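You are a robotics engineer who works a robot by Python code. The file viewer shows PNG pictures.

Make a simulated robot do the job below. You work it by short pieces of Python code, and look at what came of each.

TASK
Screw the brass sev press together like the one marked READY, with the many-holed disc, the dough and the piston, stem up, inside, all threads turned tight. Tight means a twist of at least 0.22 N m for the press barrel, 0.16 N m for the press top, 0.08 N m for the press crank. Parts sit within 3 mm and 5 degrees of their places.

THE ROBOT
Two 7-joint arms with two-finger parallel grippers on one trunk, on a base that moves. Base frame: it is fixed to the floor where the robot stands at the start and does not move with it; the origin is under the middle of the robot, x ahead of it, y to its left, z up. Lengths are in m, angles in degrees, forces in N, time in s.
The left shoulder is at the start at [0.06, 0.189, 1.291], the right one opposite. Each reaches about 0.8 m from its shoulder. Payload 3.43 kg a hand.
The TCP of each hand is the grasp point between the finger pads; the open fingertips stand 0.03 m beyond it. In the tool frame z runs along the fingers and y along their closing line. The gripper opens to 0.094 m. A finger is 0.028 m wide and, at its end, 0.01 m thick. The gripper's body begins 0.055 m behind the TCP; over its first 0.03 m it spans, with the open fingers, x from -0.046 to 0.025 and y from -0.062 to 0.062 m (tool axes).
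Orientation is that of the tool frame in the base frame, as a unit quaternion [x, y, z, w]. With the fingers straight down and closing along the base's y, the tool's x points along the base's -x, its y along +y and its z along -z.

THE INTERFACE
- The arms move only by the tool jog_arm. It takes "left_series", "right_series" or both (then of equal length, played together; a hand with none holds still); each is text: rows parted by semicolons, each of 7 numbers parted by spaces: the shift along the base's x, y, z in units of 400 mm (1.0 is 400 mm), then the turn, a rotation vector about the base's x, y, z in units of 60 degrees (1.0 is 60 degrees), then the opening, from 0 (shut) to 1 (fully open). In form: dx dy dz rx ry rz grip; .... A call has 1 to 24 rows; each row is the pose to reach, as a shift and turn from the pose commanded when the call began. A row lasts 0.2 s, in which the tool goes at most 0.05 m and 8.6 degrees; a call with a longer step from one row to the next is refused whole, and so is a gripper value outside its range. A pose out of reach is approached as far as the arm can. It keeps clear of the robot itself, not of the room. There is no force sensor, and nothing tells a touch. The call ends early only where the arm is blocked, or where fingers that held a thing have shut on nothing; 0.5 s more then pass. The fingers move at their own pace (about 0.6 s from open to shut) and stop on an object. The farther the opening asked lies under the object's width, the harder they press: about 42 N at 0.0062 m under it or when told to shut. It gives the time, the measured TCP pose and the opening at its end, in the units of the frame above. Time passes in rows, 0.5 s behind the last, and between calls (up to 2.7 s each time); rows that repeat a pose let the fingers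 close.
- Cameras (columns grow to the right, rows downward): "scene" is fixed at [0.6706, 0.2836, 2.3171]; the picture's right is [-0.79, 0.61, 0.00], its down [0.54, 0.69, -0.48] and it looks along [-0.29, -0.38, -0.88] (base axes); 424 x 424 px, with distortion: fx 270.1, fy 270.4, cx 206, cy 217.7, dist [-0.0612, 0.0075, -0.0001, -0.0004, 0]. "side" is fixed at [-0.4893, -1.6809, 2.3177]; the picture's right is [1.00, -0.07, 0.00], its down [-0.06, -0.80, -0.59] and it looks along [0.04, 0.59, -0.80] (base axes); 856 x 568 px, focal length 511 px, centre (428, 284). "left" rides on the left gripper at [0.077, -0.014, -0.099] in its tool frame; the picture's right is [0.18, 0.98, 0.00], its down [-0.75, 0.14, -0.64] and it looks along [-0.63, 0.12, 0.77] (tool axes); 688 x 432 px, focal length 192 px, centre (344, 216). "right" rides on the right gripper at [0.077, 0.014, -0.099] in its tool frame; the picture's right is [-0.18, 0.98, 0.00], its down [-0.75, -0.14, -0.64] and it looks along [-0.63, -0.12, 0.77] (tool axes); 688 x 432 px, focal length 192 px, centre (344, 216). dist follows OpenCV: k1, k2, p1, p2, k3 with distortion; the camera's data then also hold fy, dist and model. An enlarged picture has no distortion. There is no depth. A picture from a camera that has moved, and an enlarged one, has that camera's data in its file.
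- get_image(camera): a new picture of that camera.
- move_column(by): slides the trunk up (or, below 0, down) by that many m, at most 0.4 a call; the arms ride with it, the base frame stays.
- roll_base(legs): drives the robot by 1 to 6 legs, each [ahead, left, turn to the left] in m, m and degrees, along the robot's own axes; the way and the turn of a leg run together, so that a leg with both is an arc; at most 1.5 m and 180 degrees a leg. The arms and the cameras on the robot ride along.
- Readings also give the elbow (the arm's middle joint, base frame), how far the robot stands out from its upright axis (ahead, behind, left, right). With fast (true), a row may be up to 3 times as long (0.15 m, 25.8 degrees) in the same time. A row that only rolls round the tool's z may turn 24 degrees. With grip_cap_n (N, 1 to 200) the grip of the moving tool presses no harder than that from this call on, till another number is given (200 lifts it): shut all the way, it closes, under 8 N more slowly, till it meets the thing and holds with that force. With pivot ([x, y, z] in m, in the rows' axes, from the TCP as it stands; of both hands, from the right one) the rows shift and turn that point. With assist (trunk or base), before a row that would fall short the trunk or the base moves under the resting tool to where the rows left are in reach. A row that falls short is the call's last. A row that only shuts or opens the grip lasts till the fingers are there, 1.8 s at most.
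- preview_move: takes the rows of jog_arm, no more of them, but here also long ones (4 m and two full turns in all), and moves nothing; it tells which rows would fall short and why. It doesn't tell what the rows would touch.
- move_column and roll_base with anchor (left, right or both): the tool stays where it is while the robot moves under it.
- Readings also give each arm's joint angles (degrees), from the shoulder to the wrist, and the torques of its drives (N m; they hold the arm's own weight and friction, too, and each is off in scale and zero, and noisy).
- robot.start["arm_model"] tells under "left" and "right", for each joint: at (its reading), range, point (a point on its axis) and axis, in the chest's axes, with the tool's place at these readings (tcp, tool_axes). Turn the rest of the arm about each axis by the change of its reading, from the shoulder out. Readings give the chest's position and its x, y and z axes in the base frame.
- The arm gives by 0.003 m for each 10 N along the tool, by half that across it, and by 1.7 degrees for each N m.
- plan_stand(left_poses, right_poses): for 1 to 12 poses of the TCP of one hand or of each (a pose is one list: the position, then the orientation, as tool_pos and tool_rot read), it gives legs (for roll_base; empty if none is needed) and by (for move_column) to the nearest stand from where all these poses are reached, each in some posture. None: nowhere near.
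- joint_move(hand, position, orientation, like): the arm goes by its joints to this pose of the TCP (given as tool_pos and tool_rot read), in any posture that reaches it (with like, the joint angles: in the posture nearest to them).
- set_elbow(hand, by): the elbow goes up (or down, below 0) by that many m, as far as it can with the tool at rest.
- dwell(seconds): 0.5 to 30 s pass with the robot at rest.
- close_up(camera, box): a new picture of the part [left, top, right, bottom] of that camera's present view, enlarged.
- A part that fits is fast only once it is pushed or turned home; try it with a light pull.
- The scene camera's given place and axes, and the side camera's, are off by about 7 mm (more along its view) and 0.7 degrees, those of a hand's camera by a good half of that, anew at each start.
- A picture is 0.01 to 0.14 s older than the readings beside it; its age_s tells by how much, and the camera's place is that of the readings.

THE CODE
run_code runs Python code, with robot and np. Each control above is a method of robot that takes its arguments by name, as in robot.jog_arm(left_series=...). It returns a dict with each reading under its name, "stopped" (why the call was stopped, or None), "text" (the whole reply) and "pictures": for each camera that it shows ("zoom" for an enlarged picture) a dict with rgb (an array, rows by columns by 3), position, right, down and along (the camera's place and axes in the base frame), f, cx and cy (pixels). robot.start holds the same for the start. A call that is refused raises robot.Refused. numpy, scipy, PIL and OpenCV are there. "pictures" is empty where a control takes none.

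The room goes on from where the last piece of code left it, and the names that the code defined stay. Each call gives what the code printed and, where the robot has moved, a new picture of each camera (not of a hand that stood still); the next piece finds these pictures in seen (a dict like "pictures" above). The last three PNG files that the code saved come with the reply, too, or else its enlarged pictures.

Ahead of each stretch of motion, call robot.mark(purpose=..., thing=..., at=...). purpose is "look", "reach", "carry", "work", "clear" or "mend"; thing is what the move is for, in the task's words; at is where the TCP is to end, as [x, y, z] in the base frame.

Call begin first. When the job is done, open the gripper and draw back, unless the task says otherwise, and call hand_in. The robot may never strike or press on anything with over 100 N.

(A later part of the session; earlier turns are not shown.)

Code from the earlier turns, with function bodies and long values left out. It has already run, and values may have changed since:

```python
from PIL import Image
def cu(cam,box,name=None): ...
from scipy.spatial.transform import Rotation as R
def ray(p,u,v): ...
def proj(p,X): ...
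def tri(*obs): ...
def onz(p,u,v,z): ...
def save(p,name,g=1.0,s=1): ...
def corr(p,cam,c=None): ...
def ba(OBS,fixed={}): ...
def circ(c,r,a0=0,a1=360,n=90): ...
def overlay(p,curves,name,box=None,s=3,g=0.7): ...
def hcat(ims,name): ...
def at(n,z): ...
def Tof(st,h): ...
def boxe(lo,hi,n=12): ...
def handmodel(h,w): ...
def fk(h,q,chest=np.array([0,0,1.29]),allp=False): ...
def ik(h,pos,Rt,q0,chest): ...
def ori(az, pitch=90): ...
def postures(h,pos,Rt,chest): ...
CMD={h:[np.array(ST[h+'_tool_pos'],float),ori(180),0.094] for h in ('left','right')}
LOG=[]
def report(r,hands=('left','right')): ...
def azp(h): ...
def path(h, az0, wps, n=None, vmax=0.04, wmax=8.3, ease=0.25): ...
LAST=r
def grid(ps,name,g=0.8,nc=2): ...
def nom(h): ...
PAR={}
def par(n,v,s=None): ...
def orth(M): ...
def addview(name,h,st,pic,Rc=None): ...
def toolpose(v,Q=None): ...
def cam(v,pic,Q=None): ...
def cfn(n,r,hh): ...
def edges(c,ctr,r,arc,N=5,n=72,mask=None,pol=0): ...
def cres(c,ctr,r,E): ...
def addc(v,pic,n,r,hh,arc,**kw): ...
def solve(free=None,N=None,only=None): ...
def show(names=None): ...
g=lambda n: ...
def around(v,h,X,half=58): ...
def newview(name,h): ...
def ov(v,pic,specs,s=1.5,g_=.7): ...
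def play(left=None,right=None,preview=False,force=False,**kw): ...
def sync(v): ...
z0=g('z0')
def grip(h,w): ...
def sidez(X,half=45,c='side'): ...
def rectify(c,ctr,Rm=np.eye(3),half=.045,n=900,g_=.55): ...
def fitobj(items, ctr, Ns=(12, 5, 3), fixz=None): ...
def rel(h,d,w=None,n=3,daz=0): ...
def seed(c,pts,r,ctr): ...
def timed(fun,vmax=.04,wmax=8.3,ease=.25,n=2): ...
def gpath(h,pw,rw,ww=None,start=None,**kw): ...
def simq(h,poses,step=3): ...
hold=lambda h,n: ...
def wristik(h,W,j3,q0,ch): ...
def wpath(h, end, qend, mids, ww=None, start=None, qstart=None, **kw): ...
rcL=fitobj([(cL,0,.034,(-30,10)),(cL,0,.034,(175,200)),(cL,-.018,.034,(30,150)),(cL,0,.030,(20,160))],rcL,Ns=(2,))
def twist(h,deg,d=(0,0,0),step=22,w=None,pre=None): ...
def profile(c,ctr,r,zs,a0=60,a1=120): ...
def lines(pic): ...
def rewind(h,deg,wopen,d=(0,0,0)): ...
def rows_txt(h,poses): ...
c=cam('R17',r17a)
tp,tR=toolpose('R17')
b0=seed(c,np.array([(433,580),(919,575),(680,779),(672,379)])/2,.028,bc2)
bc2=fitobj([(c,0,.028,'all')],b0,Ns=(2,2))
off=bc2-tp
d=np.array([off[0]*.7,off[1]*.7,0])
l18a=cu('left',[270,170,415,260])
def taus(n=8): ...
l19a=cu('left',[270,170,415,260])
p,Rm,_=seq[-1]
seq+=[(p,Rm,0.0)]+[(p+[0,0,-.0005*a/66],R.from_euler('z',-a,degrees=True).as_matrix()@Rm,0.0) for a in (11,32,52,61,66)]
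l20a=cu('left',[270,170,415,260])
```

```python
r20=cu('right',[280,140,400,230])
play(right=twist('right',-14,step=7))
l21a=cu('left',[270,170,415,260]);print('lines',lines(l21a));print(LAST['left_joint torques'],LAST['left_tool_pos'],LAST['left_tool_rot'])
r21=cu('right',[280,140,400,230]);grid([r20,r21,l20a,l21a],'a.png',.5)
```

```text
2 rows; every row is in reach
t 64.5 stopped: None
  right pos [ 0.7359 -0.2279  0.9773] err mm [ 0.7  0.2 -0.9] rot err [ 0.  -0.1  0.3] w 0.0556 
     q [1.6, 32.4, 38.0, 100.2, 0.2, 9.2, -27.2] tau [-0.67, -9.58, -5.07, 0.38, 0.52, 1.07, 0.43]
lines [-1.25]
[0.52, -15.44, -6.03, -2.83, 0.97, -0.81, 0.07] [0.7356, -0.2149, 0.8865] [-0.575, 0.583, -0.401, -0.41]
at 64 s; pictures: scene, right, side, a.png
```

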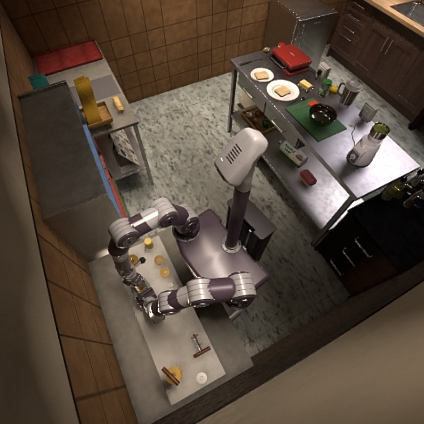

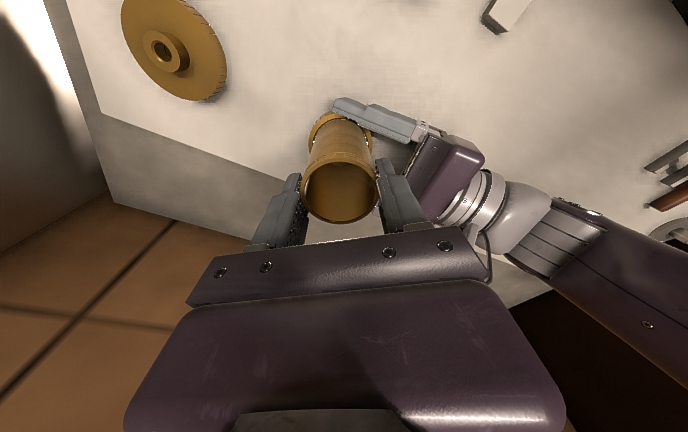

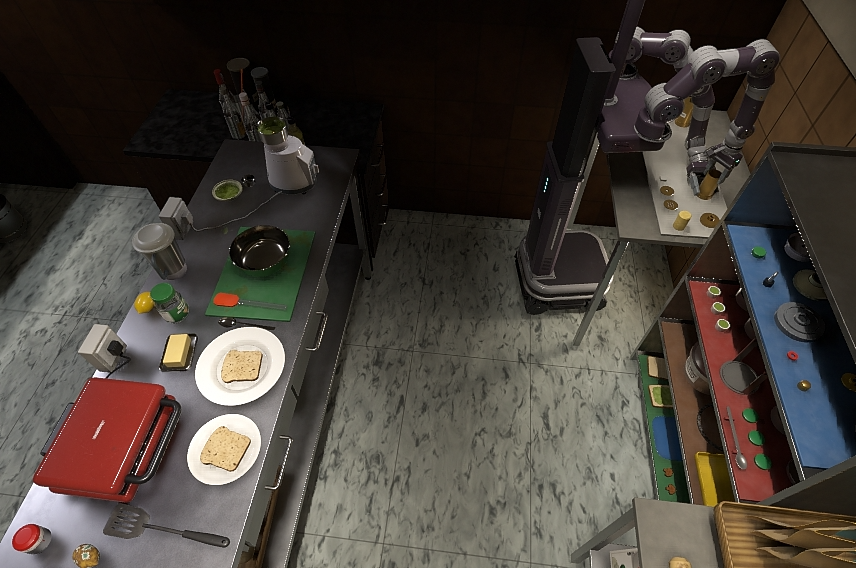

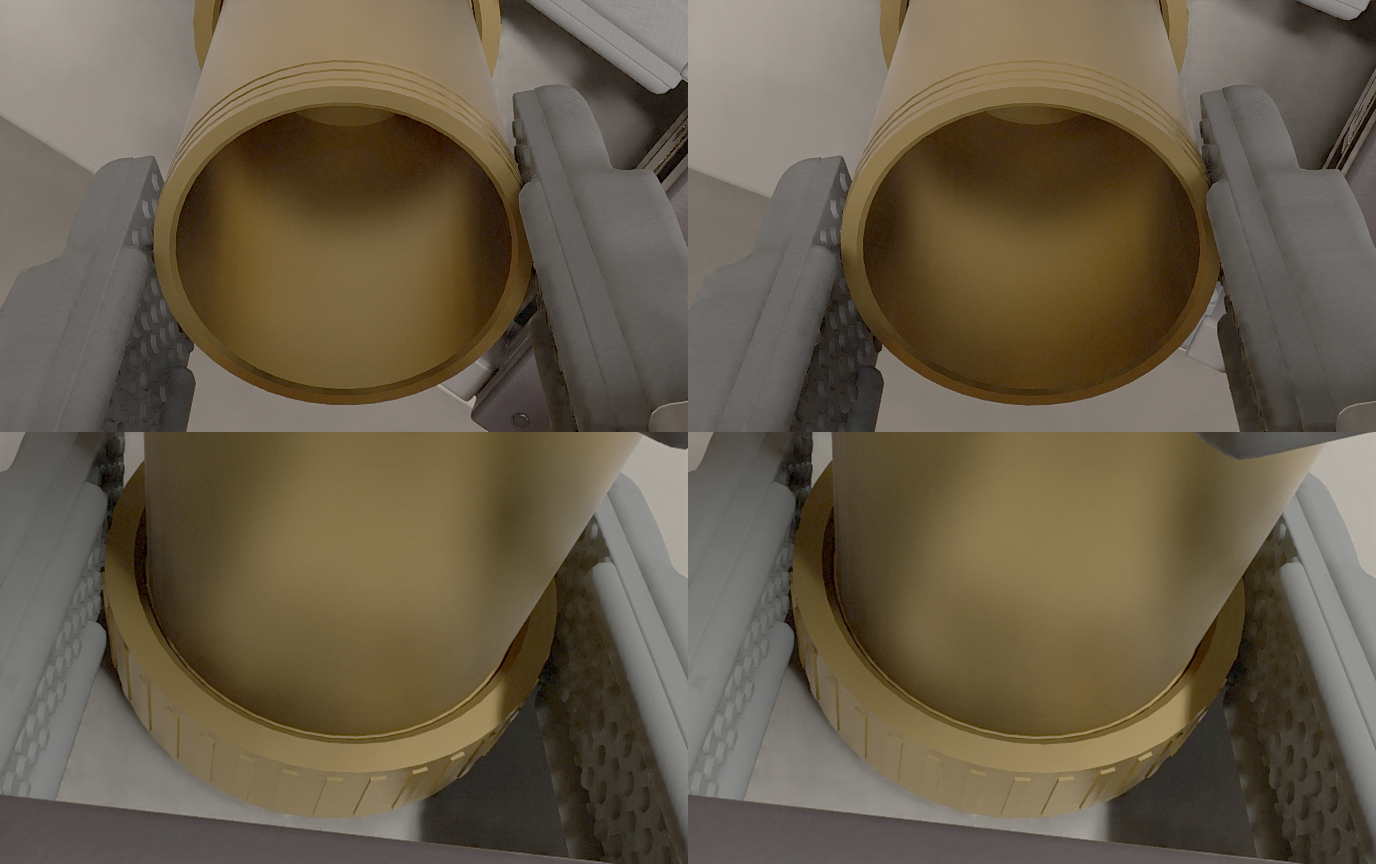

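```python
DO=PAR['dough'];PI=PAR['piston'];zd_=z0+.0657-.012+.03;zp_=z0+.046
print(azp('right'),DO,PI)
pR,RR,_=CMD['right'];pL,RL,_=CMD['left']
R1=R.from_euler('z',-3,degrees=True).as_matrix()@RR
Rr=[(pR,R1,0.0),(pR,R1,.068)]+gpath('right',[(.22,pR+[0,0,.042]),(.5,[.68,-.31,1.03]),(.82,[DO[0]+.006,DO[1]+.004,1.0]),(1,[DO[0],DO[1],zd_+.03])],[(.2,R1),(.85,ori(228)),(1,ori(230))],[(.3,.068),(1,.064)],start=(pR,R1,.068),vmax=.03)
W0=pL-RL[:,2]*.205;PH=np.array([PI[0]-.001,PI[1]-.004,zp_+.03])
Lp=[(pL,RL,0.0),(pL,RL,.086)]+wpath('left',(PH,ori(170)),[27,50,28,95,0,7,-37],[(.14,W0+[-.002,.06,.035],42,-68,-65,-167),(.42,[.65,.07,1.19],42,-8,-42,-138),(.58,[.635,.13,1.26],35,0,-14,-100),(.85,[.705,.295,1.21],29,0,8,-40)],[(.14,.086),(.6,.04),(1,.034)],start=(pL,RL,.086))
simq('left',Lp)
play(left=Lp,right=Rr,preview=True);
```

```text
(np.float64(-155.00000000000006), np.float64(90.0)) [ 0.5675 -0.3994] [0.7291 0.3231]
0 [ 0.736 -0.214  0.888] cam [ 0.736 -0.142  1.01 ] wrist [ 0.736 -0.021  0.958] [ -29.   80.   38.   50.  -66.  -65. -168.] 0.0
3 [ 0.737 -0.213  0.888] cam [ 0.737 -0.14   1.01 ] wrist [ 0.736 -0.02   0.958] [ -28.   80.   38.   50.  -66.  -65. -168.] 0.0
6 [ 0.738 -0.207  0.889] cam [ 0.738 -0.135  1.011] wrist [ 0.736 -0.015  0.96 ] [ -28.   79.   38.   51.  -66.  -65. -168.] 0.0
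9 [ 0.74  -0.196  0.89 ] cam [ 0.741 -0.125  1.013] wrist [ 0.736 -0.004  0.963] [ -26.   78.   39.   53.  -67.  -65. -168.] 0.0
12 [ 0.744 -0.181  0.894] cam [ 0.746 -0.111  1.017] wrist [0.736 0.01  0.968] [ -24.   76.   40.   55.  -67.  -65. -168.] 0.0
15 [ 0.748 -0.163  0.901] cam [ 0.751 -0.094  1.026] wrist [0.735 0.027 0.978] [ -22.   72.   42.   58.  -67.  -65. -168.] 0.0
18 [ 0.751 -0.148  0.914] cam [ 0.756 -0.081  1.039] wrist [0.733 0.04  0.993] [ -20.   68.   44.   62.  -67.  -65. -167.] 0.0
21 [ 0.758 -0.135  0.933] cam [ 0.765 -0.07   1.06 ] wrist [0.725 0.048 1.02 ] [ -19.   61.   46.   69.  -63.  -63. -164.] 0.0
24 [ 0.772 -0.113  0.957] cam [ 0.781 -0.053  1.085] wrist [0.708 0.053 1.059] [ -19.   52.   49.   78.  -50.  -59. -159.] 0.0
27 [ 0.782 -0.077  0.98 ] cam [ 0.792 -0.021  1.11 ] wrist [0.687 0.057 1.103] [ -20.   41.   50.   89.  -34.  -53. -153.] 0.0
30 [ 0.78  -0.033  1.005] cam [0.791 0.023 1.135] wrist [0.666 0.061 1.147] [ -20.   31.   50.  100.  -19.  -47. -146.] 0.0
33 [0.77  0.004 1.029] cam [0.78  0.065 1.157] wrist [0.652 0.068 1.184] [ -20.   23.   49.  108.   -9.  -41. -139.] 0.0
36 [0.755 0.037 1.047] cam [0.765 0.108 1.17 ] wrist [0.645 0.081 1.215] [ -18.   17.   46.  115.   -4.  -33. -129.] 0.0
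39 [0.729 0.08  1.061] cam [0.735 0.161 1.178] wrist [0.639 0.102 1.244] [ -13.   12.   43.  121.   -1.  -23. -116.] 0.0
42 [0.701 0.119 1.065] cam [0.695 0.208 1.175] wrist [0.636 0.127 1.259] [  -7.    9.   40.  125.    0.  -13. -102.] 0.0
45 [0.683 0.157 1.057] cam [0.657 0.246 1.164] wrist [0.64  0.156 1.258] [ -0.  10.  39. 125.   1.  -7. -89.] 0.0
48 [0.678 0.198 1.047] cam [0.625 0.277 1.153] wrist [0.653 0.194 1.251] [  9.  13.  39. 122.   3.  -1. -76.] 0.0
51 [0.685 0.239 1.035] cam [0.61  0.296 1.142] wrist [0.671 0.234 1.24 ] [ 17.  17.  40. 115.  -0.   5. -58.] 0.0
54 [0.699 0.274 1.022] cam [0.612 0.309 1.128] wrist [0.689 0.27  1.227] [ 22.  23.  38. 108.  -0.   8. -46.] 0.0
57 [0.713 0.297 1.007] cam [0.621 0.319 1.114] wrist [0.704 0.293 1.212] [ 25.  28.  37. 103.  -0.  10. -40.] 0.0
60 [0.72  0.309 0.991] cam [0.628 0.326 1.098] wrist [0.712 0.305 1.196] [ 26.  32.  37.  99.  -0.  10. -39.] 0.0
63 [0.724 0.315 0.974] cam [0.633 0.331 1.082] wrist [0.719 0.313 1.179] [ 27.  36.  36.  95.  -0.  11. -38.] 0.0
66 [0.726 0.318 0.958] cam [0.636 0.334 1.067] wrist [0.723 0.317 1.163] [ 27.  39.  36.  93.   0.  11. -37.] 0.0
69 [0.727 0.319 0.946] cam [0.638 0.334 1.056] wrist [0.726 0.318 1.151] [ 27.  42.  36.  91.   0.  11. -37.] 0.0
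72 [0.728 0.319 0.939] cam [0.639 0.335 1.049] wrist [0.728 0.319 1.144] [ 27.  43.  36.  90.   0.  11. -37.] 0.0
75 [0.728 0.319 0.936] cam [0.639 0.335 1.046] wrist [0.728 0.319 1.141] [ 27.  44.  36.  89.   0.  11. -37.] 0.0
76 rows; left hand would fall short: row 18, 19, 20, 21, 22, 23, 24 (row 18: the arm can't take that pose from this posture; short by 0.012 m and 4.0 degrees; another posture of the arm reaches the last pose; with assist the robot looks for a place from which the rows are in reach)
at 64 s; pictures: scene, side
```

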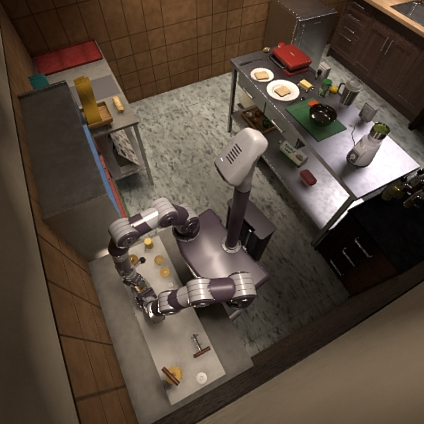

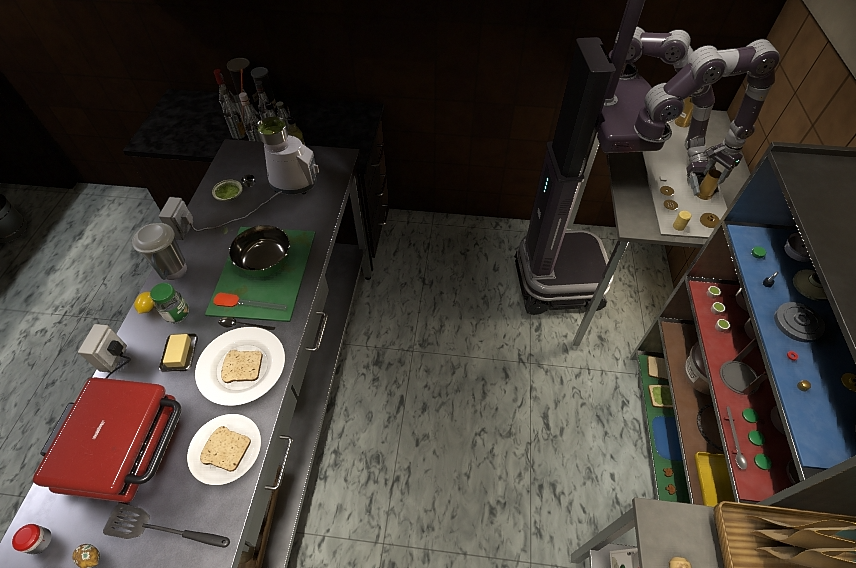

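```python
from scipy.ndimage import gaussian_filter1d
def flow(start,poses,vmax=.04,wmax=8.2,smooth=.8,ramp=3):
    ps=[tuple(start)]+list(poses)
    Pp=np.array([p[0] for p in ps]);Qq=R.from_matrix(np.array([p[1] for p in ps])).as_quat();Ww=np.array([p[2] for p in ps],float)
    for i in range(1,len(Qq)):
        if Qq[i]@Qq[i-1]<0: Qq[i]*=-1
    def arclen(Y):
        r=R.from_quat(Y[:,3:7]);a=np.degrees((r[1:]*r[:-1].inv()).magnitude())/wmax;b=np.linalg.norm(np.diff(Y[:,:3],axis=0),axis=1)/vmax
        return np.r_[0,np.cumsum((a**4+b**4)**.25+1e-9)]
    res=lambda Y,s,t:np.stack([np.interp(t,s,y) for y in Y.T],1)
    Y=np.c_[Pp,Qq,Ww];s=arclen(Y);m=int(s[-1]*20)+2;Y=res(Y,s,np.linspace(0,s[-1],m))
    if smooth:
        k=m-1;Z=np.vstack([2*Y[0]-Y[k:0:-1],Y,2*Y[-1]-Y[-2:-k-2:-1]]);Y=gaussian_filter1d(Z,smooth*20,axis=0)[k:k+m]
    s=arclen(Y);n=1
    while True:
        v=np.minimum(1,np.minimum(np.arange(n)+.7,n-np.arange(n)-.3)/ramp)
        if v.sum()>=s[-1]: break
        n+=1
    Y=res(Y,s,np.cumsum(v)/v.sum()*s[-1])
    out=[(y[:3],R.from_quat(y[3:7]).as_matrix(),float(np.clip(y[7],0,.094))) for y in Y];out[-1]=(np.array(ps[-1][0],float),ps[-1][1],ps[-1][2]);return out
def poly(az0,wps,start):
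    # straight legs through (pos, az, pitch, width)
    out=[];prev=np.r_[start[0],az0[0],az0[1],start[2]]
    for w in wps:
        cur=np.r_[w[0],w[1],w[2],w[3]]
        for t in np.linspace(0,1,21)[1:]:
            y=prev+(cur-prev)*t;out.append((y[:3],ori(y[3],y[4]),y[5]))
        prev=cur
    return out
MID=np.array([.635,.11,.985])
s0=(pL,RL,.086)
part1=wpath('left',(MID,ori(85)),[-12,25,45,120,0,-12,-83],[(.22,W0+[-.002,.06,.03],42,-67,-65,-167),(.7,[.65,.08,1.13],44,-14,-42,-128)],[(.22,.086),(1,.05)],start=s0,vmax=.02,wmax=4)
part2=poly((85,90),[([.675,.24,.99],135,90,.036),([.722,.315,.965],168,90,.034),(PH,170,90,.034)],part1[-1])
Lp=[(pL,RL,0.0),s0]+flow(s0,part1+part2)
s1=(pR,R1,.068)
Rr=[(pR,R1,0.0),s1]+flow(s1,poly((202,90),[(pR+[0,0,.052],202,90,.068),([DO[0]+.01,DO[1]+.008,1.005],228,90,.064),([DO[0],DO[1],zd_+.03],230,90,.064)],s1),vmax=.025,smooth=.6)
simq('left',Lp,2);print(len(Rr))
play(left=Lp,right=Rr,preview=True);
```

```text
0 [ 0.736 -0.214  0.888] cam [ 0.736 -0.142  1.01 ] wrist [ 0.736 -0.021  0.958] [ -29.   80.   38.   50.  -66.  -65. -168.] 0.0
2 [ 0.739 -0.206  0.89 ] cam [ 0.739 -0.134  1.012] wrist [ 0.736 -0.014  0.961] [ -28.   79.   38.   52.  -66.  -65. -168.] 0.0
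4 [ 0.752 -0.159  0.906] cam [ 0.755 -0.091  1.03 ] wrist [0.733 0.03  0.984] [ -21.   71.   43.   60.  -66.  -65. -167.] 0.0
6 [ 0.763 -0.124  0.927] cam [ 0.772 -0.06   1.054] wrist [0.718 0.054 1.019] [ -18.   61.   46.   70.  -59.  -62. -162.] 0.0
8 [ 0.769 -0.1    0.936] cam [ 0.785 -0.039  1.063] wrist [0.702 0.061 1.044] [ -18.   54.   48.   78.  -49.  -59. -155.] 0.0
10 [ 0.77  -0.073  0.942] cam [ 0.791 -0.013  1.068] wrist [0.686 0.065 1.067] [ -18.   49.   49.   85.  -39.  -55. -149.] 0.0
12 [ 0.766 -0.044  0.946] cam [0.791 0.018 1.072] wrist [0.672 0.069 1.089] [ -18.   44.   50.   91.  -30.  -50. -142.] 0.0
14 [ 0.756 -0.013  0.952] cam [0.783 0.053 1.075] wrist [0.659 0.074 1.11 ] [ -18.   39.   50.   98.  -21.  -46. -135.] 0.0
16 [0.743 0.017 0.959] cam [0.77  0.089 1.078] wrist [0.65 0.08 1.13] [ -18.   35.   49.  103.  -14.  -40. -127.] 0.0
18 [0.724 0.045 0.964] cam [0.75  0.124 1.08 ] wrist [0.644 0.087 1.148] [ -16.   32.   48.  108.   -9.  -34. -118.] 0.0
20 [0.701 0.069 0.968] cam [0.723 0.153 1.081] wrist [0.64  0.094 1.162] [ -15.   30.   46.  112.   -6.  -26. -108.] 0.0
22 [0.674 0.088 0.974] cam [0.691 0.177 1.084] wrist [0.637 0.1   1.175] [-14.  28.  44. 116.  -3. -19. -98.] 0.0
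24 [0.648 0.105 0.981] cam [0.658 0.195 1.091] wrist [0.636 0.108 1.186] [-12.  27.  42. 119.  -1. -11. -88.] 0.0
26 [0.643 0.136 0.986] cam [0.635 0.226 1.096] wrist [0.643 0.136 1.191] [ -5.  26.  41. 119.  -0.  -6. -80.] 0.0
28 [0.656 0.177 0.988] cam [0.624 0.261 1.098] wrist [0.656 0.177 1.193] [  5.  27.  39. 118.  -1.  -4. -74.] 0.0
30 [0.668 0.218 0.989] cam [0.615 0.29  1.099] wrist [0.668 0.218 1.194] [ 13.  29.  36. 116.  -2.  -1. -65.] 0.0
32 [0.686 0.257 0.984] cam [0.614 0.312 1.094] wrist [0.686 0.257 1.189] [ 20.  33.  34. 111.   0.   3. -58.] 0.0
34 [0.708 0.292 0.972] cam [0.624 0.326 1.082] wrist [0.708 0.292 1.177] [ 25.  38.  31. 103.   0.   8. -47.] 0.0
36 [0.725 0.316 0.944] cam [0.637 0.334 1.054] wrist [0.725 0.316 1.149] [ 27.  46.  29.  96.   0.   9. -38.] 0.0
37 [0.728 0.319 0.936] cam [0.639 0.335 1.046] wrist [0.728 0.319 1.141] [ 27.  47.  29.  94.   0.  10. -37.] 0.0
17
38 rows; every row is in reach
at 64 s; pictures: scene, side
```

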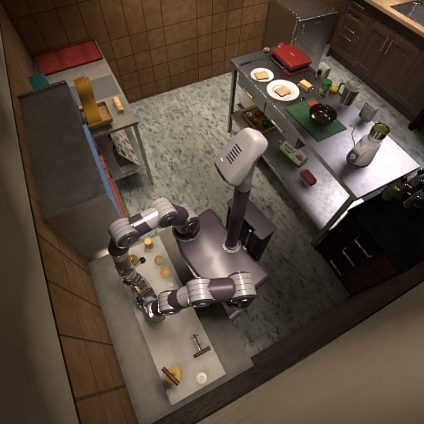

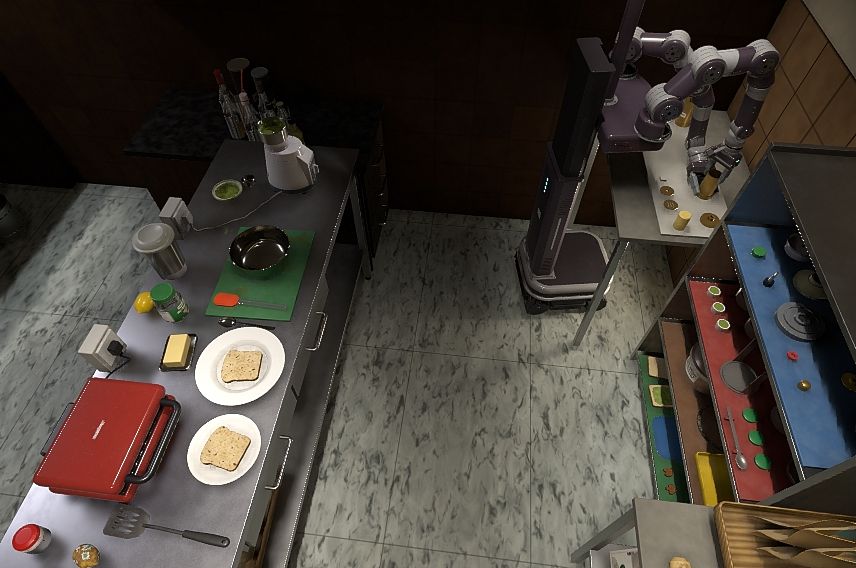

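```python
robot.mark(purpose='reach',thing='dough',at=[DO[0],DO[1],zd_])
play(left=Lp,right=Rr)
f22=newview('R22','right');g22=newview('L22','left')
r22a=cu('right',[268,105,408,215]);l22a=cu('left',[268,110,408,215])
c=cam('R22',r22a);tp,_=toolpose('R22')
dc=fitobj([(c,0,.0225,'all')],np.r_[DO,z0+.0657],Ns=(7,3));print('dough-tcp',(dc-tp)*1000)
c=cam('L22',l22a);tl,_=toolpose('L22')
pc=fitobj([(c,0,.0242,'far'),(c,-.007,.0242,'near'),(c,.02,.00725,'all')],np.r_[PI,z0+.007],Ns=(8,3));print('piston-tcp',(pc-tl)*1000)
Image.fromarray(ov('R22',r22a,[circ(dc,.0225),circ(dc+[0,0,.004],.0185)],1.6,.6)).save('a.png')
Image.fromarray(ov('L22',l22a,[circ(pc,.0242),circ(pc-[0,0,.007],.0242),circ(pc+[0,0,.02],.00725)],2,.45)).save('b.png')
```

```text
38 rows; every row is in reach
t 74.6 stopped: None
  left pos [0.7271 0.3205 0.9378] err mm [-1.   1.4  1.4] rot err [0.4 0.1 0. ] w 0.0333 
     q [26.8, 47.4, 28.5, 95.1, -1.6, 8.8, -35.0] tau [-0.43, -12.99, -6.38, -1.36, -0.01, 0.08, -0.03]
  right pos [ 0.5665 -0.4005  0.9736] err mm [-1.  -1.1 -0.5] rot err [ 0.  -0.   0.1] w 0.0646 
     q [49.2, 16.1, 59.8, 104.2, -18.8, -0.2, -80.5] tau [0.4, -8.85, -7.01, -1.09, -0.03, 0.0, 0.01]
R22 pose-cmd mm [-0.82 -1.22 -0.63]
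L22 pose-cmd mm [-1.22  1.81  1.19]
   fit [ 484.81 -441.66 1076.4 ] []
dough-tcp [-81.8939 -41.0278 102.9608]
   fit [729.95 323.54 867.93] [(62, 0.43), (34, 1.69), (119, 0.42)]
piston-tcp [  3.0813   2.6749 -69.6258]
at 75 s; pictures: scene, right, left, side, a.png, b.png
```

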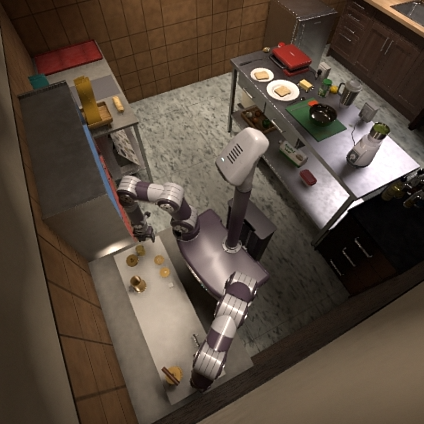

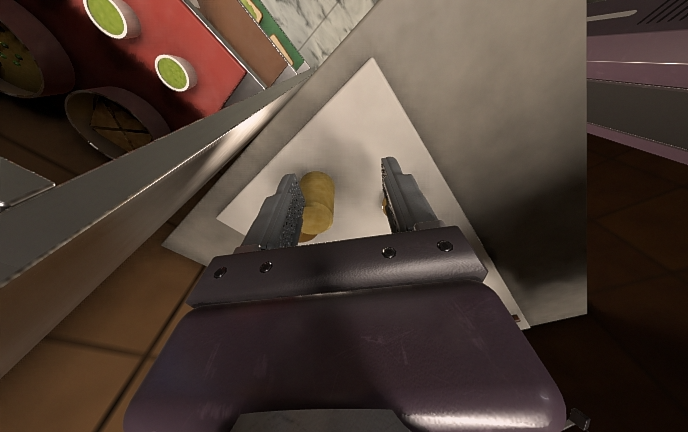

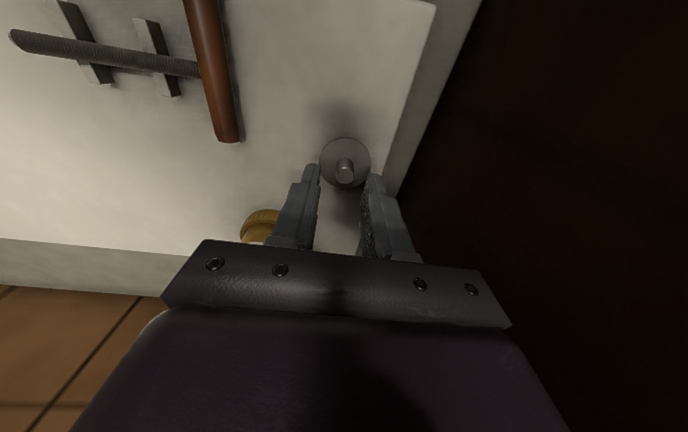

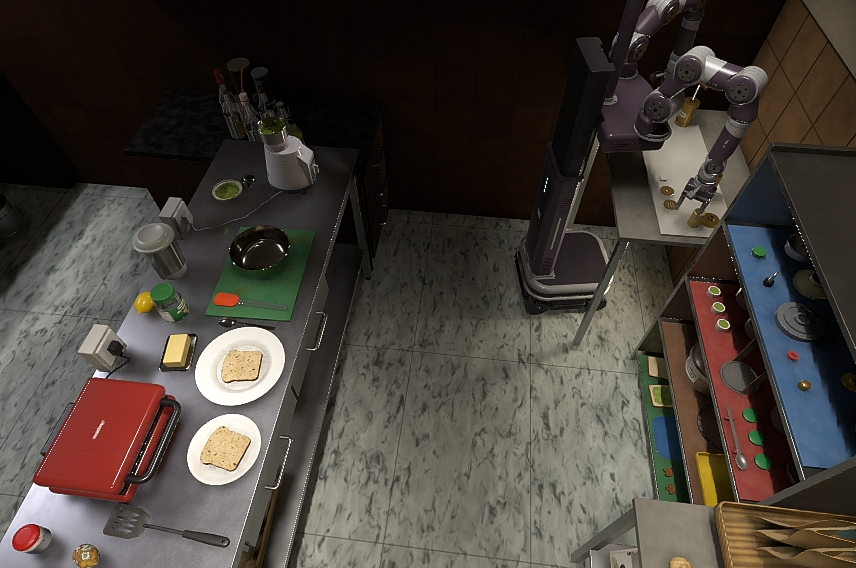

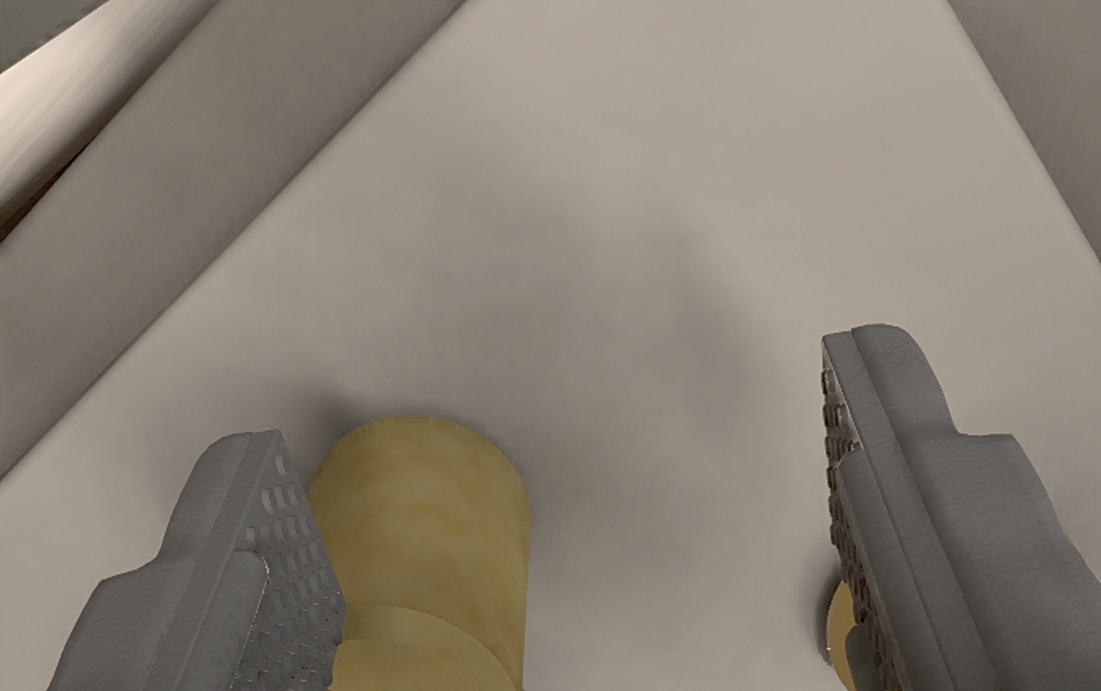

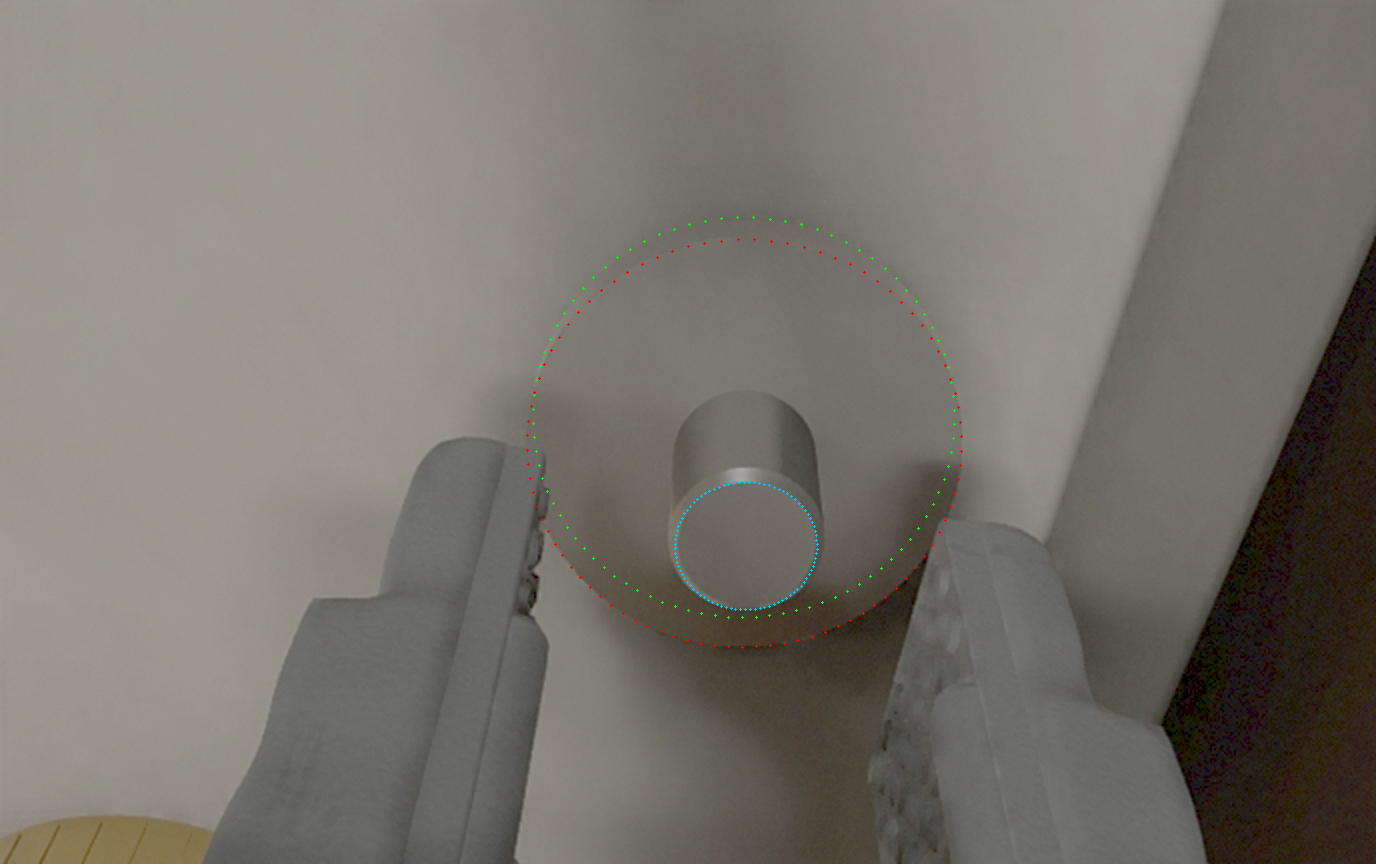

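```python
print([tuple(p.round(3)) for p,_,_ in Rr])
print([ (l[0]['time'],l[0]['stopped']) for l in LOG[-3:]]);print(LOG[-2][0]['text'])
s22=cu('side',[635,155,735,245]);c22=cu('scene',[120,232,185,297]);r22b=cu('right',[255,160,385,250])
spec=[('dough','do_r','do_h'),('top','top_r','top_h'),('star','disc_r','disc_h'),('slots','disc_r','disc_h'),circ([.735,-.229,z0+.107],.028)]
hcat([ov('side',s22,spec,1.3),ov('scene',c22,spec,1.75)],'a.png');save(r22b,'b.png',.6,1.6)
c22b=cu('scene',[95,225,245,415]);save(c22b,'c.png',.7,2)
```

```text
[(np.float64(0.735), np.float64(-0.228), np.float64(0.978)), (np.float64(0.735), np.float64(-0.228), np.float64(0.978)), (np.float64(0.735), np.float64(-0.228), np.float64(0.984)), (np.float64(0.735), np.float64(-0.228), np.float64(0.997)), (np.float64(0.733), np.float64(-0.23), np.float64(1.019)), (np.float64(0.719), np.float64(-0.245), np.float64(1.027)), (np.float64(0.702), np.float64(-0.262), np.float64(1.025)), (np.float64(0.686), np.float64(-0.28), np.float64(1.022)), (np.float64(0.669), np.float64(-0.297), np.float64(1.02)), (np.float64(0.652), np.float64(-0.314), np.float64(1.017)), (np.float64(0.636), np.float64(-0.331), np.float64(1.014)), (np.float64(0.619), np.float64(-0.348), np.float64(1.012)), (np.float64(0.603), np.float64(-0.366), np.float64(1.009)), (np.float64(0.586), np.float64(-0.382), np.float64(1.005)), (np.float64(0.574), np.float64(-0.394), np.float64(0.991)), (np.float64(0.569), np.float64(-0.398), np.float64(0.979)), (np.float64(0.568), np.float64(-0.399), np.float64(0.974))]
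[(64.5, None), (69.6, None), (74.6, None)]
time: 69.6
left_tool_pos: [0.7229, 0.0459, 0.9648]
left_tool_rot: [0.923, 0.311, 0.156, 0.164]
left_width: 0.0654
left_joint angles: [-16.8, 31.3, 47.4, 108.6, -8.8, -33.5, -117.4]
left_joint torques: [-0.13, -10.18, -5.71, -0.33, 0.01, -0.44, -0.04]
left_elbow: [0.6418, 0.0904, 1.4248]
right_tool_pos: [0.5667, -0.3994, 0.9727]
right_tool_rot: [-0.423, 0.906, 0.0, 0.001]
right_width: 0.0646
right_joint angles: [49.1, 15.7, 59.0, 105.5, -18.7, -0.2, -80.4]
right_joint torques: [0.05, -8.77, -6.52, -1.08, 0.01, 0.0, 0.03]
right_elbow: [0.5427, -0.3701, 1.4476]
left joints allow a turn about the tool's z of: [50.0, -290.0]
right joints allow a turn about the tool's z of: [360.0, -230.0]
trunk travel left (down, up): [-0.861, 0.129]
robot x, y, heading: [0.3457, -0.0295, -0.2]
stands out: [0.42, 0.247, 0.269, 0.444]
chest position: [0.3501, -0.0313, 1.2875]
chest axes: [[1.0, 0.0001, -0.0011], [-0.0001, 1.0, 0.0009], [0.0011, -0.0009, 1.0]]
at 75 s; pictures: a.png, b.png, c.png
```

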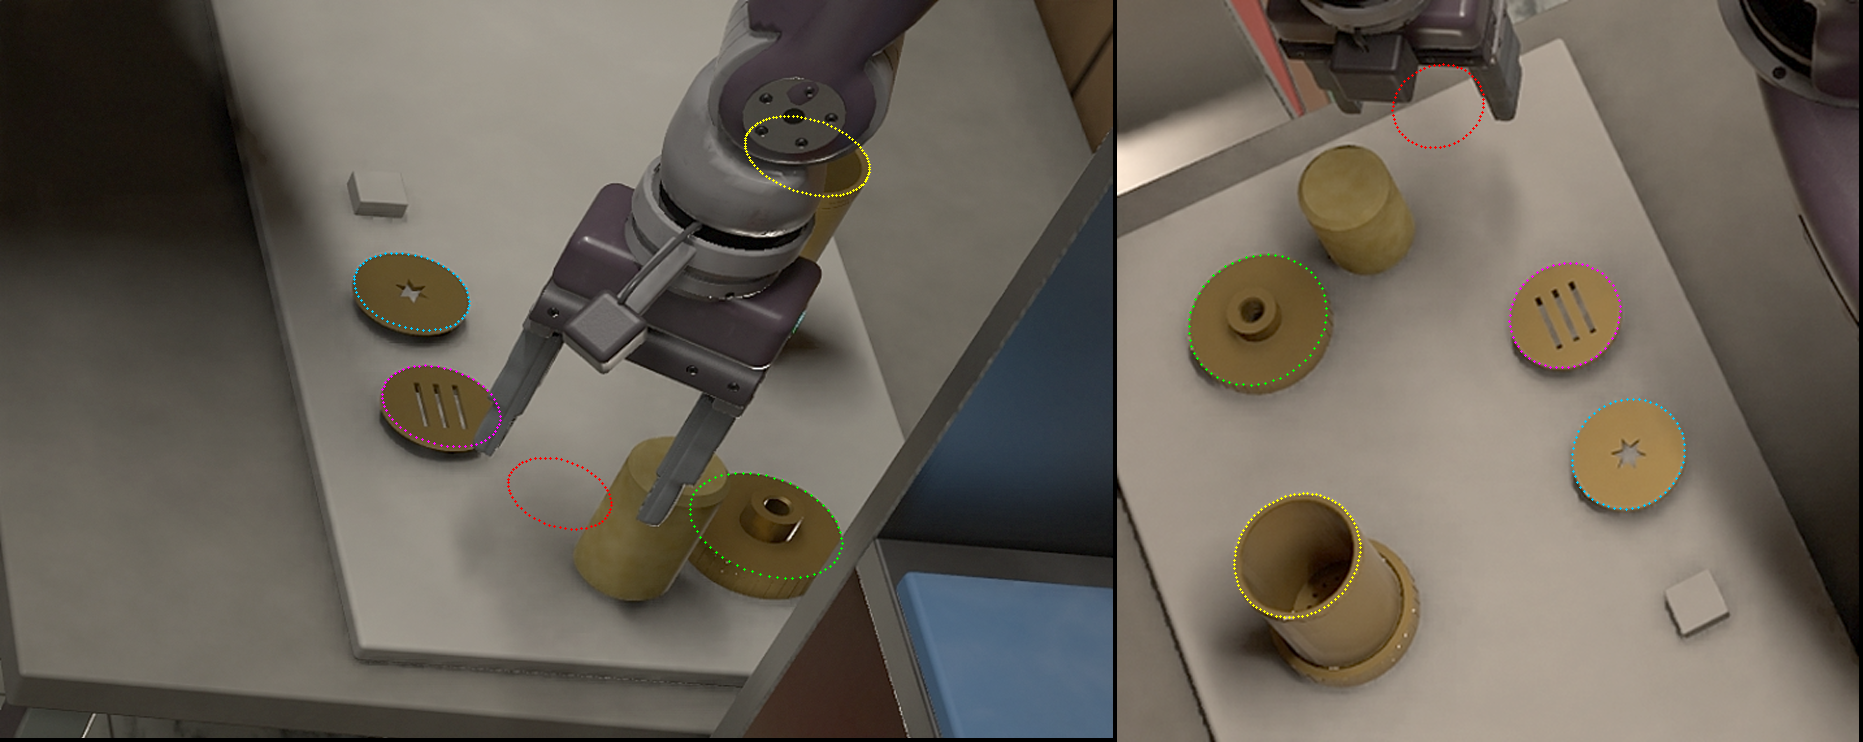

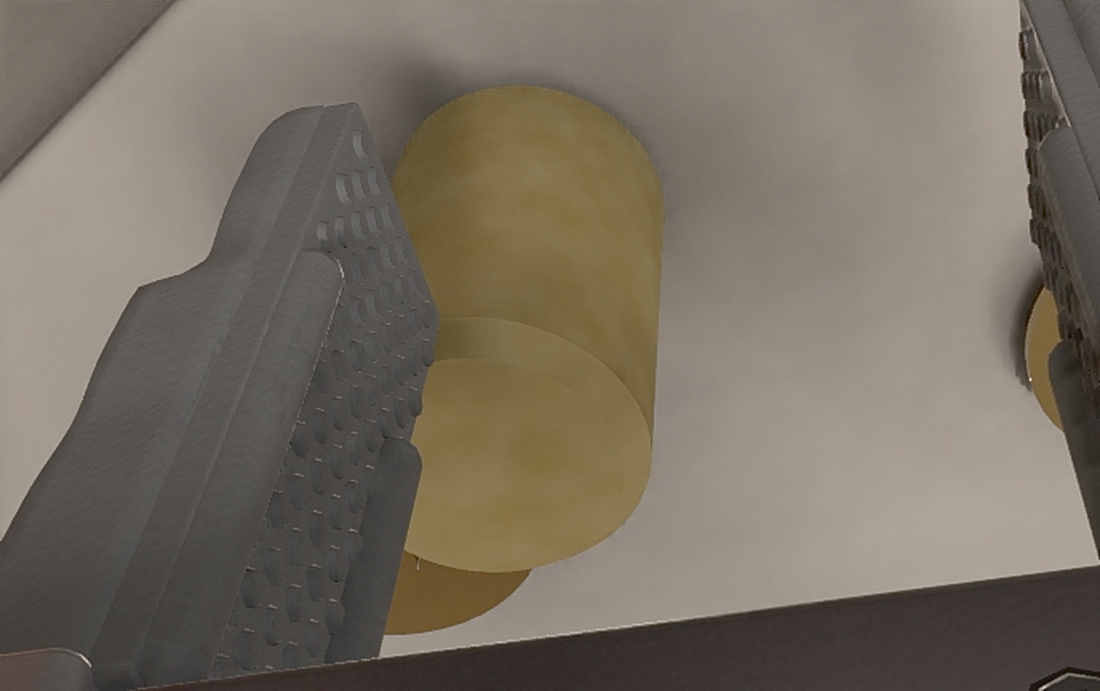

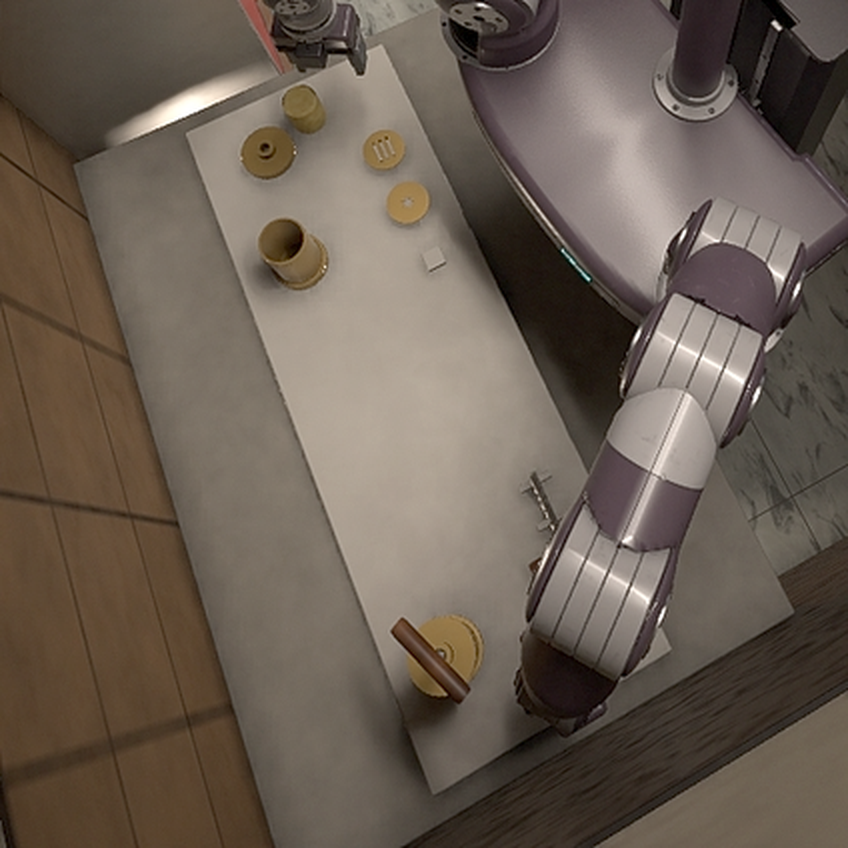

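```python
c=cam('R22',r22b)
d0=seed(c,np.array([(470,316),(570,342),(652,450),(620,527)])/1.6,.0225,np.array([.627,-.38,z0+.0657]))
dc=fitobj([(c,0,.0225,(110,260)),(cam('scene',c22),0,.0225,'far')],d0,Ns=(3,2),fixz=z0+.0657)
sync('R22');sync('L22')
DO=dc[:2]
robot.mark(purpose='reach',thing='dough',at=[DO[0],DO[1],zd_])
s1=tuple(CMD['right']);s0=tuple(CMD['left'])
Rr=flow(s1,poly((230,90),[([DO[0],DO[1],zd_+.027],230,90,.064)],s1),vmax=.02)
Lp=flow(s0,poly((170,90),[([pc[0]-.0003,pc[1],pc[2]+.055],170,90,.03),([pc[0]-.0003,pc[1],pc[2]+.02+.0185],170,90,.026)],s0),vmax=.009)
play(left=Lp,right=Rr)
f23=newview('R23','right');g23=newview('L23','left')
r23a=cu('right',[268,105,408,215]);l23a=cu('left',[284,135,404,215])
c=cam('R23',r23a);tp,_=toolpose('R23')
dc=fitobj([(c,0,.0225,'all')],np.r_[DO,z0+.0657],Ns=(7,3));print('dough-tcp',(dc-tp)*1000)
c=cam('L23',l23a);tl,_=toolpose('L23')
pc=fitobj([(c,0,.0242,(-60,40)),(c,0,.0242,(120,220)),(c,.02,.00725,'all')],pc,Ns=(8,3));print('piston-tcp',(pc-tl)*1000)
Image.fromarray(ov('R23',r23a,[circ(dc,.0225),circ(dc+[0,0,.004],.0185)],1.6,.6)).save('a.png')
Image.fromarray(ov('L23',l23a,[circ(pc,.0242),circ(pc-[0,0,.007],.0242),circ(pc+[0,0,.02],.00725)],1.6,.45)).save('b.png')
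```

```text
fit [ 627.43 -389.96  926.07] [(41, 0.16), (55, 0.28)]
sync right [-0.82 -1.22 -0.63]
sync left [-1.22  1.81  1.19]
7 rows; every row is in reach
t 76.7 stopped: None
  left pos [0.7309 0.3225 0.9057] err mm [ 1.2 -1.  -0.7] rot err [0.3 0.3 0.1] w 0.0269 
     q [26.8, 53.1, 28.8, 90.5, -2.3, 7.7, -34.4] tau [0.27, -13.71, -6.45, -1.07, 0.0, 0.01, 0.0]
  right pos [ 0.6288 -0.3902  0.9711] err mm [ 1.4 -0.2  0. ] rot err [ 0.  -0.   0.1] w 0.0646 
     q [38.2, 30.6, 40.5, 109.0, -14.1, -0.3, -74.0] tau [0.27, -10.79, -6.64, -0.71, -0.01, -0.01, 0.04]
R23 pose-cmd mm [1.24 0.49 0.44]
L23 pose-cmd mm [ 1.37 -1.25 -0.4 ]
   fit [ 628.63 -390.21  926.8 ] [(120, 0.12)]
dough-tcp [ -0.043   -0.7462 -44.7102]
   fit [730.55 323.45 867.28] [(29, 0.69), (23, 0.76), (108, 0.62)]
piston-tcp [ -0.4706   1.1673 -38.7455]
at 77 s; pictures: scene, right, left, side, a.png, b.png
```

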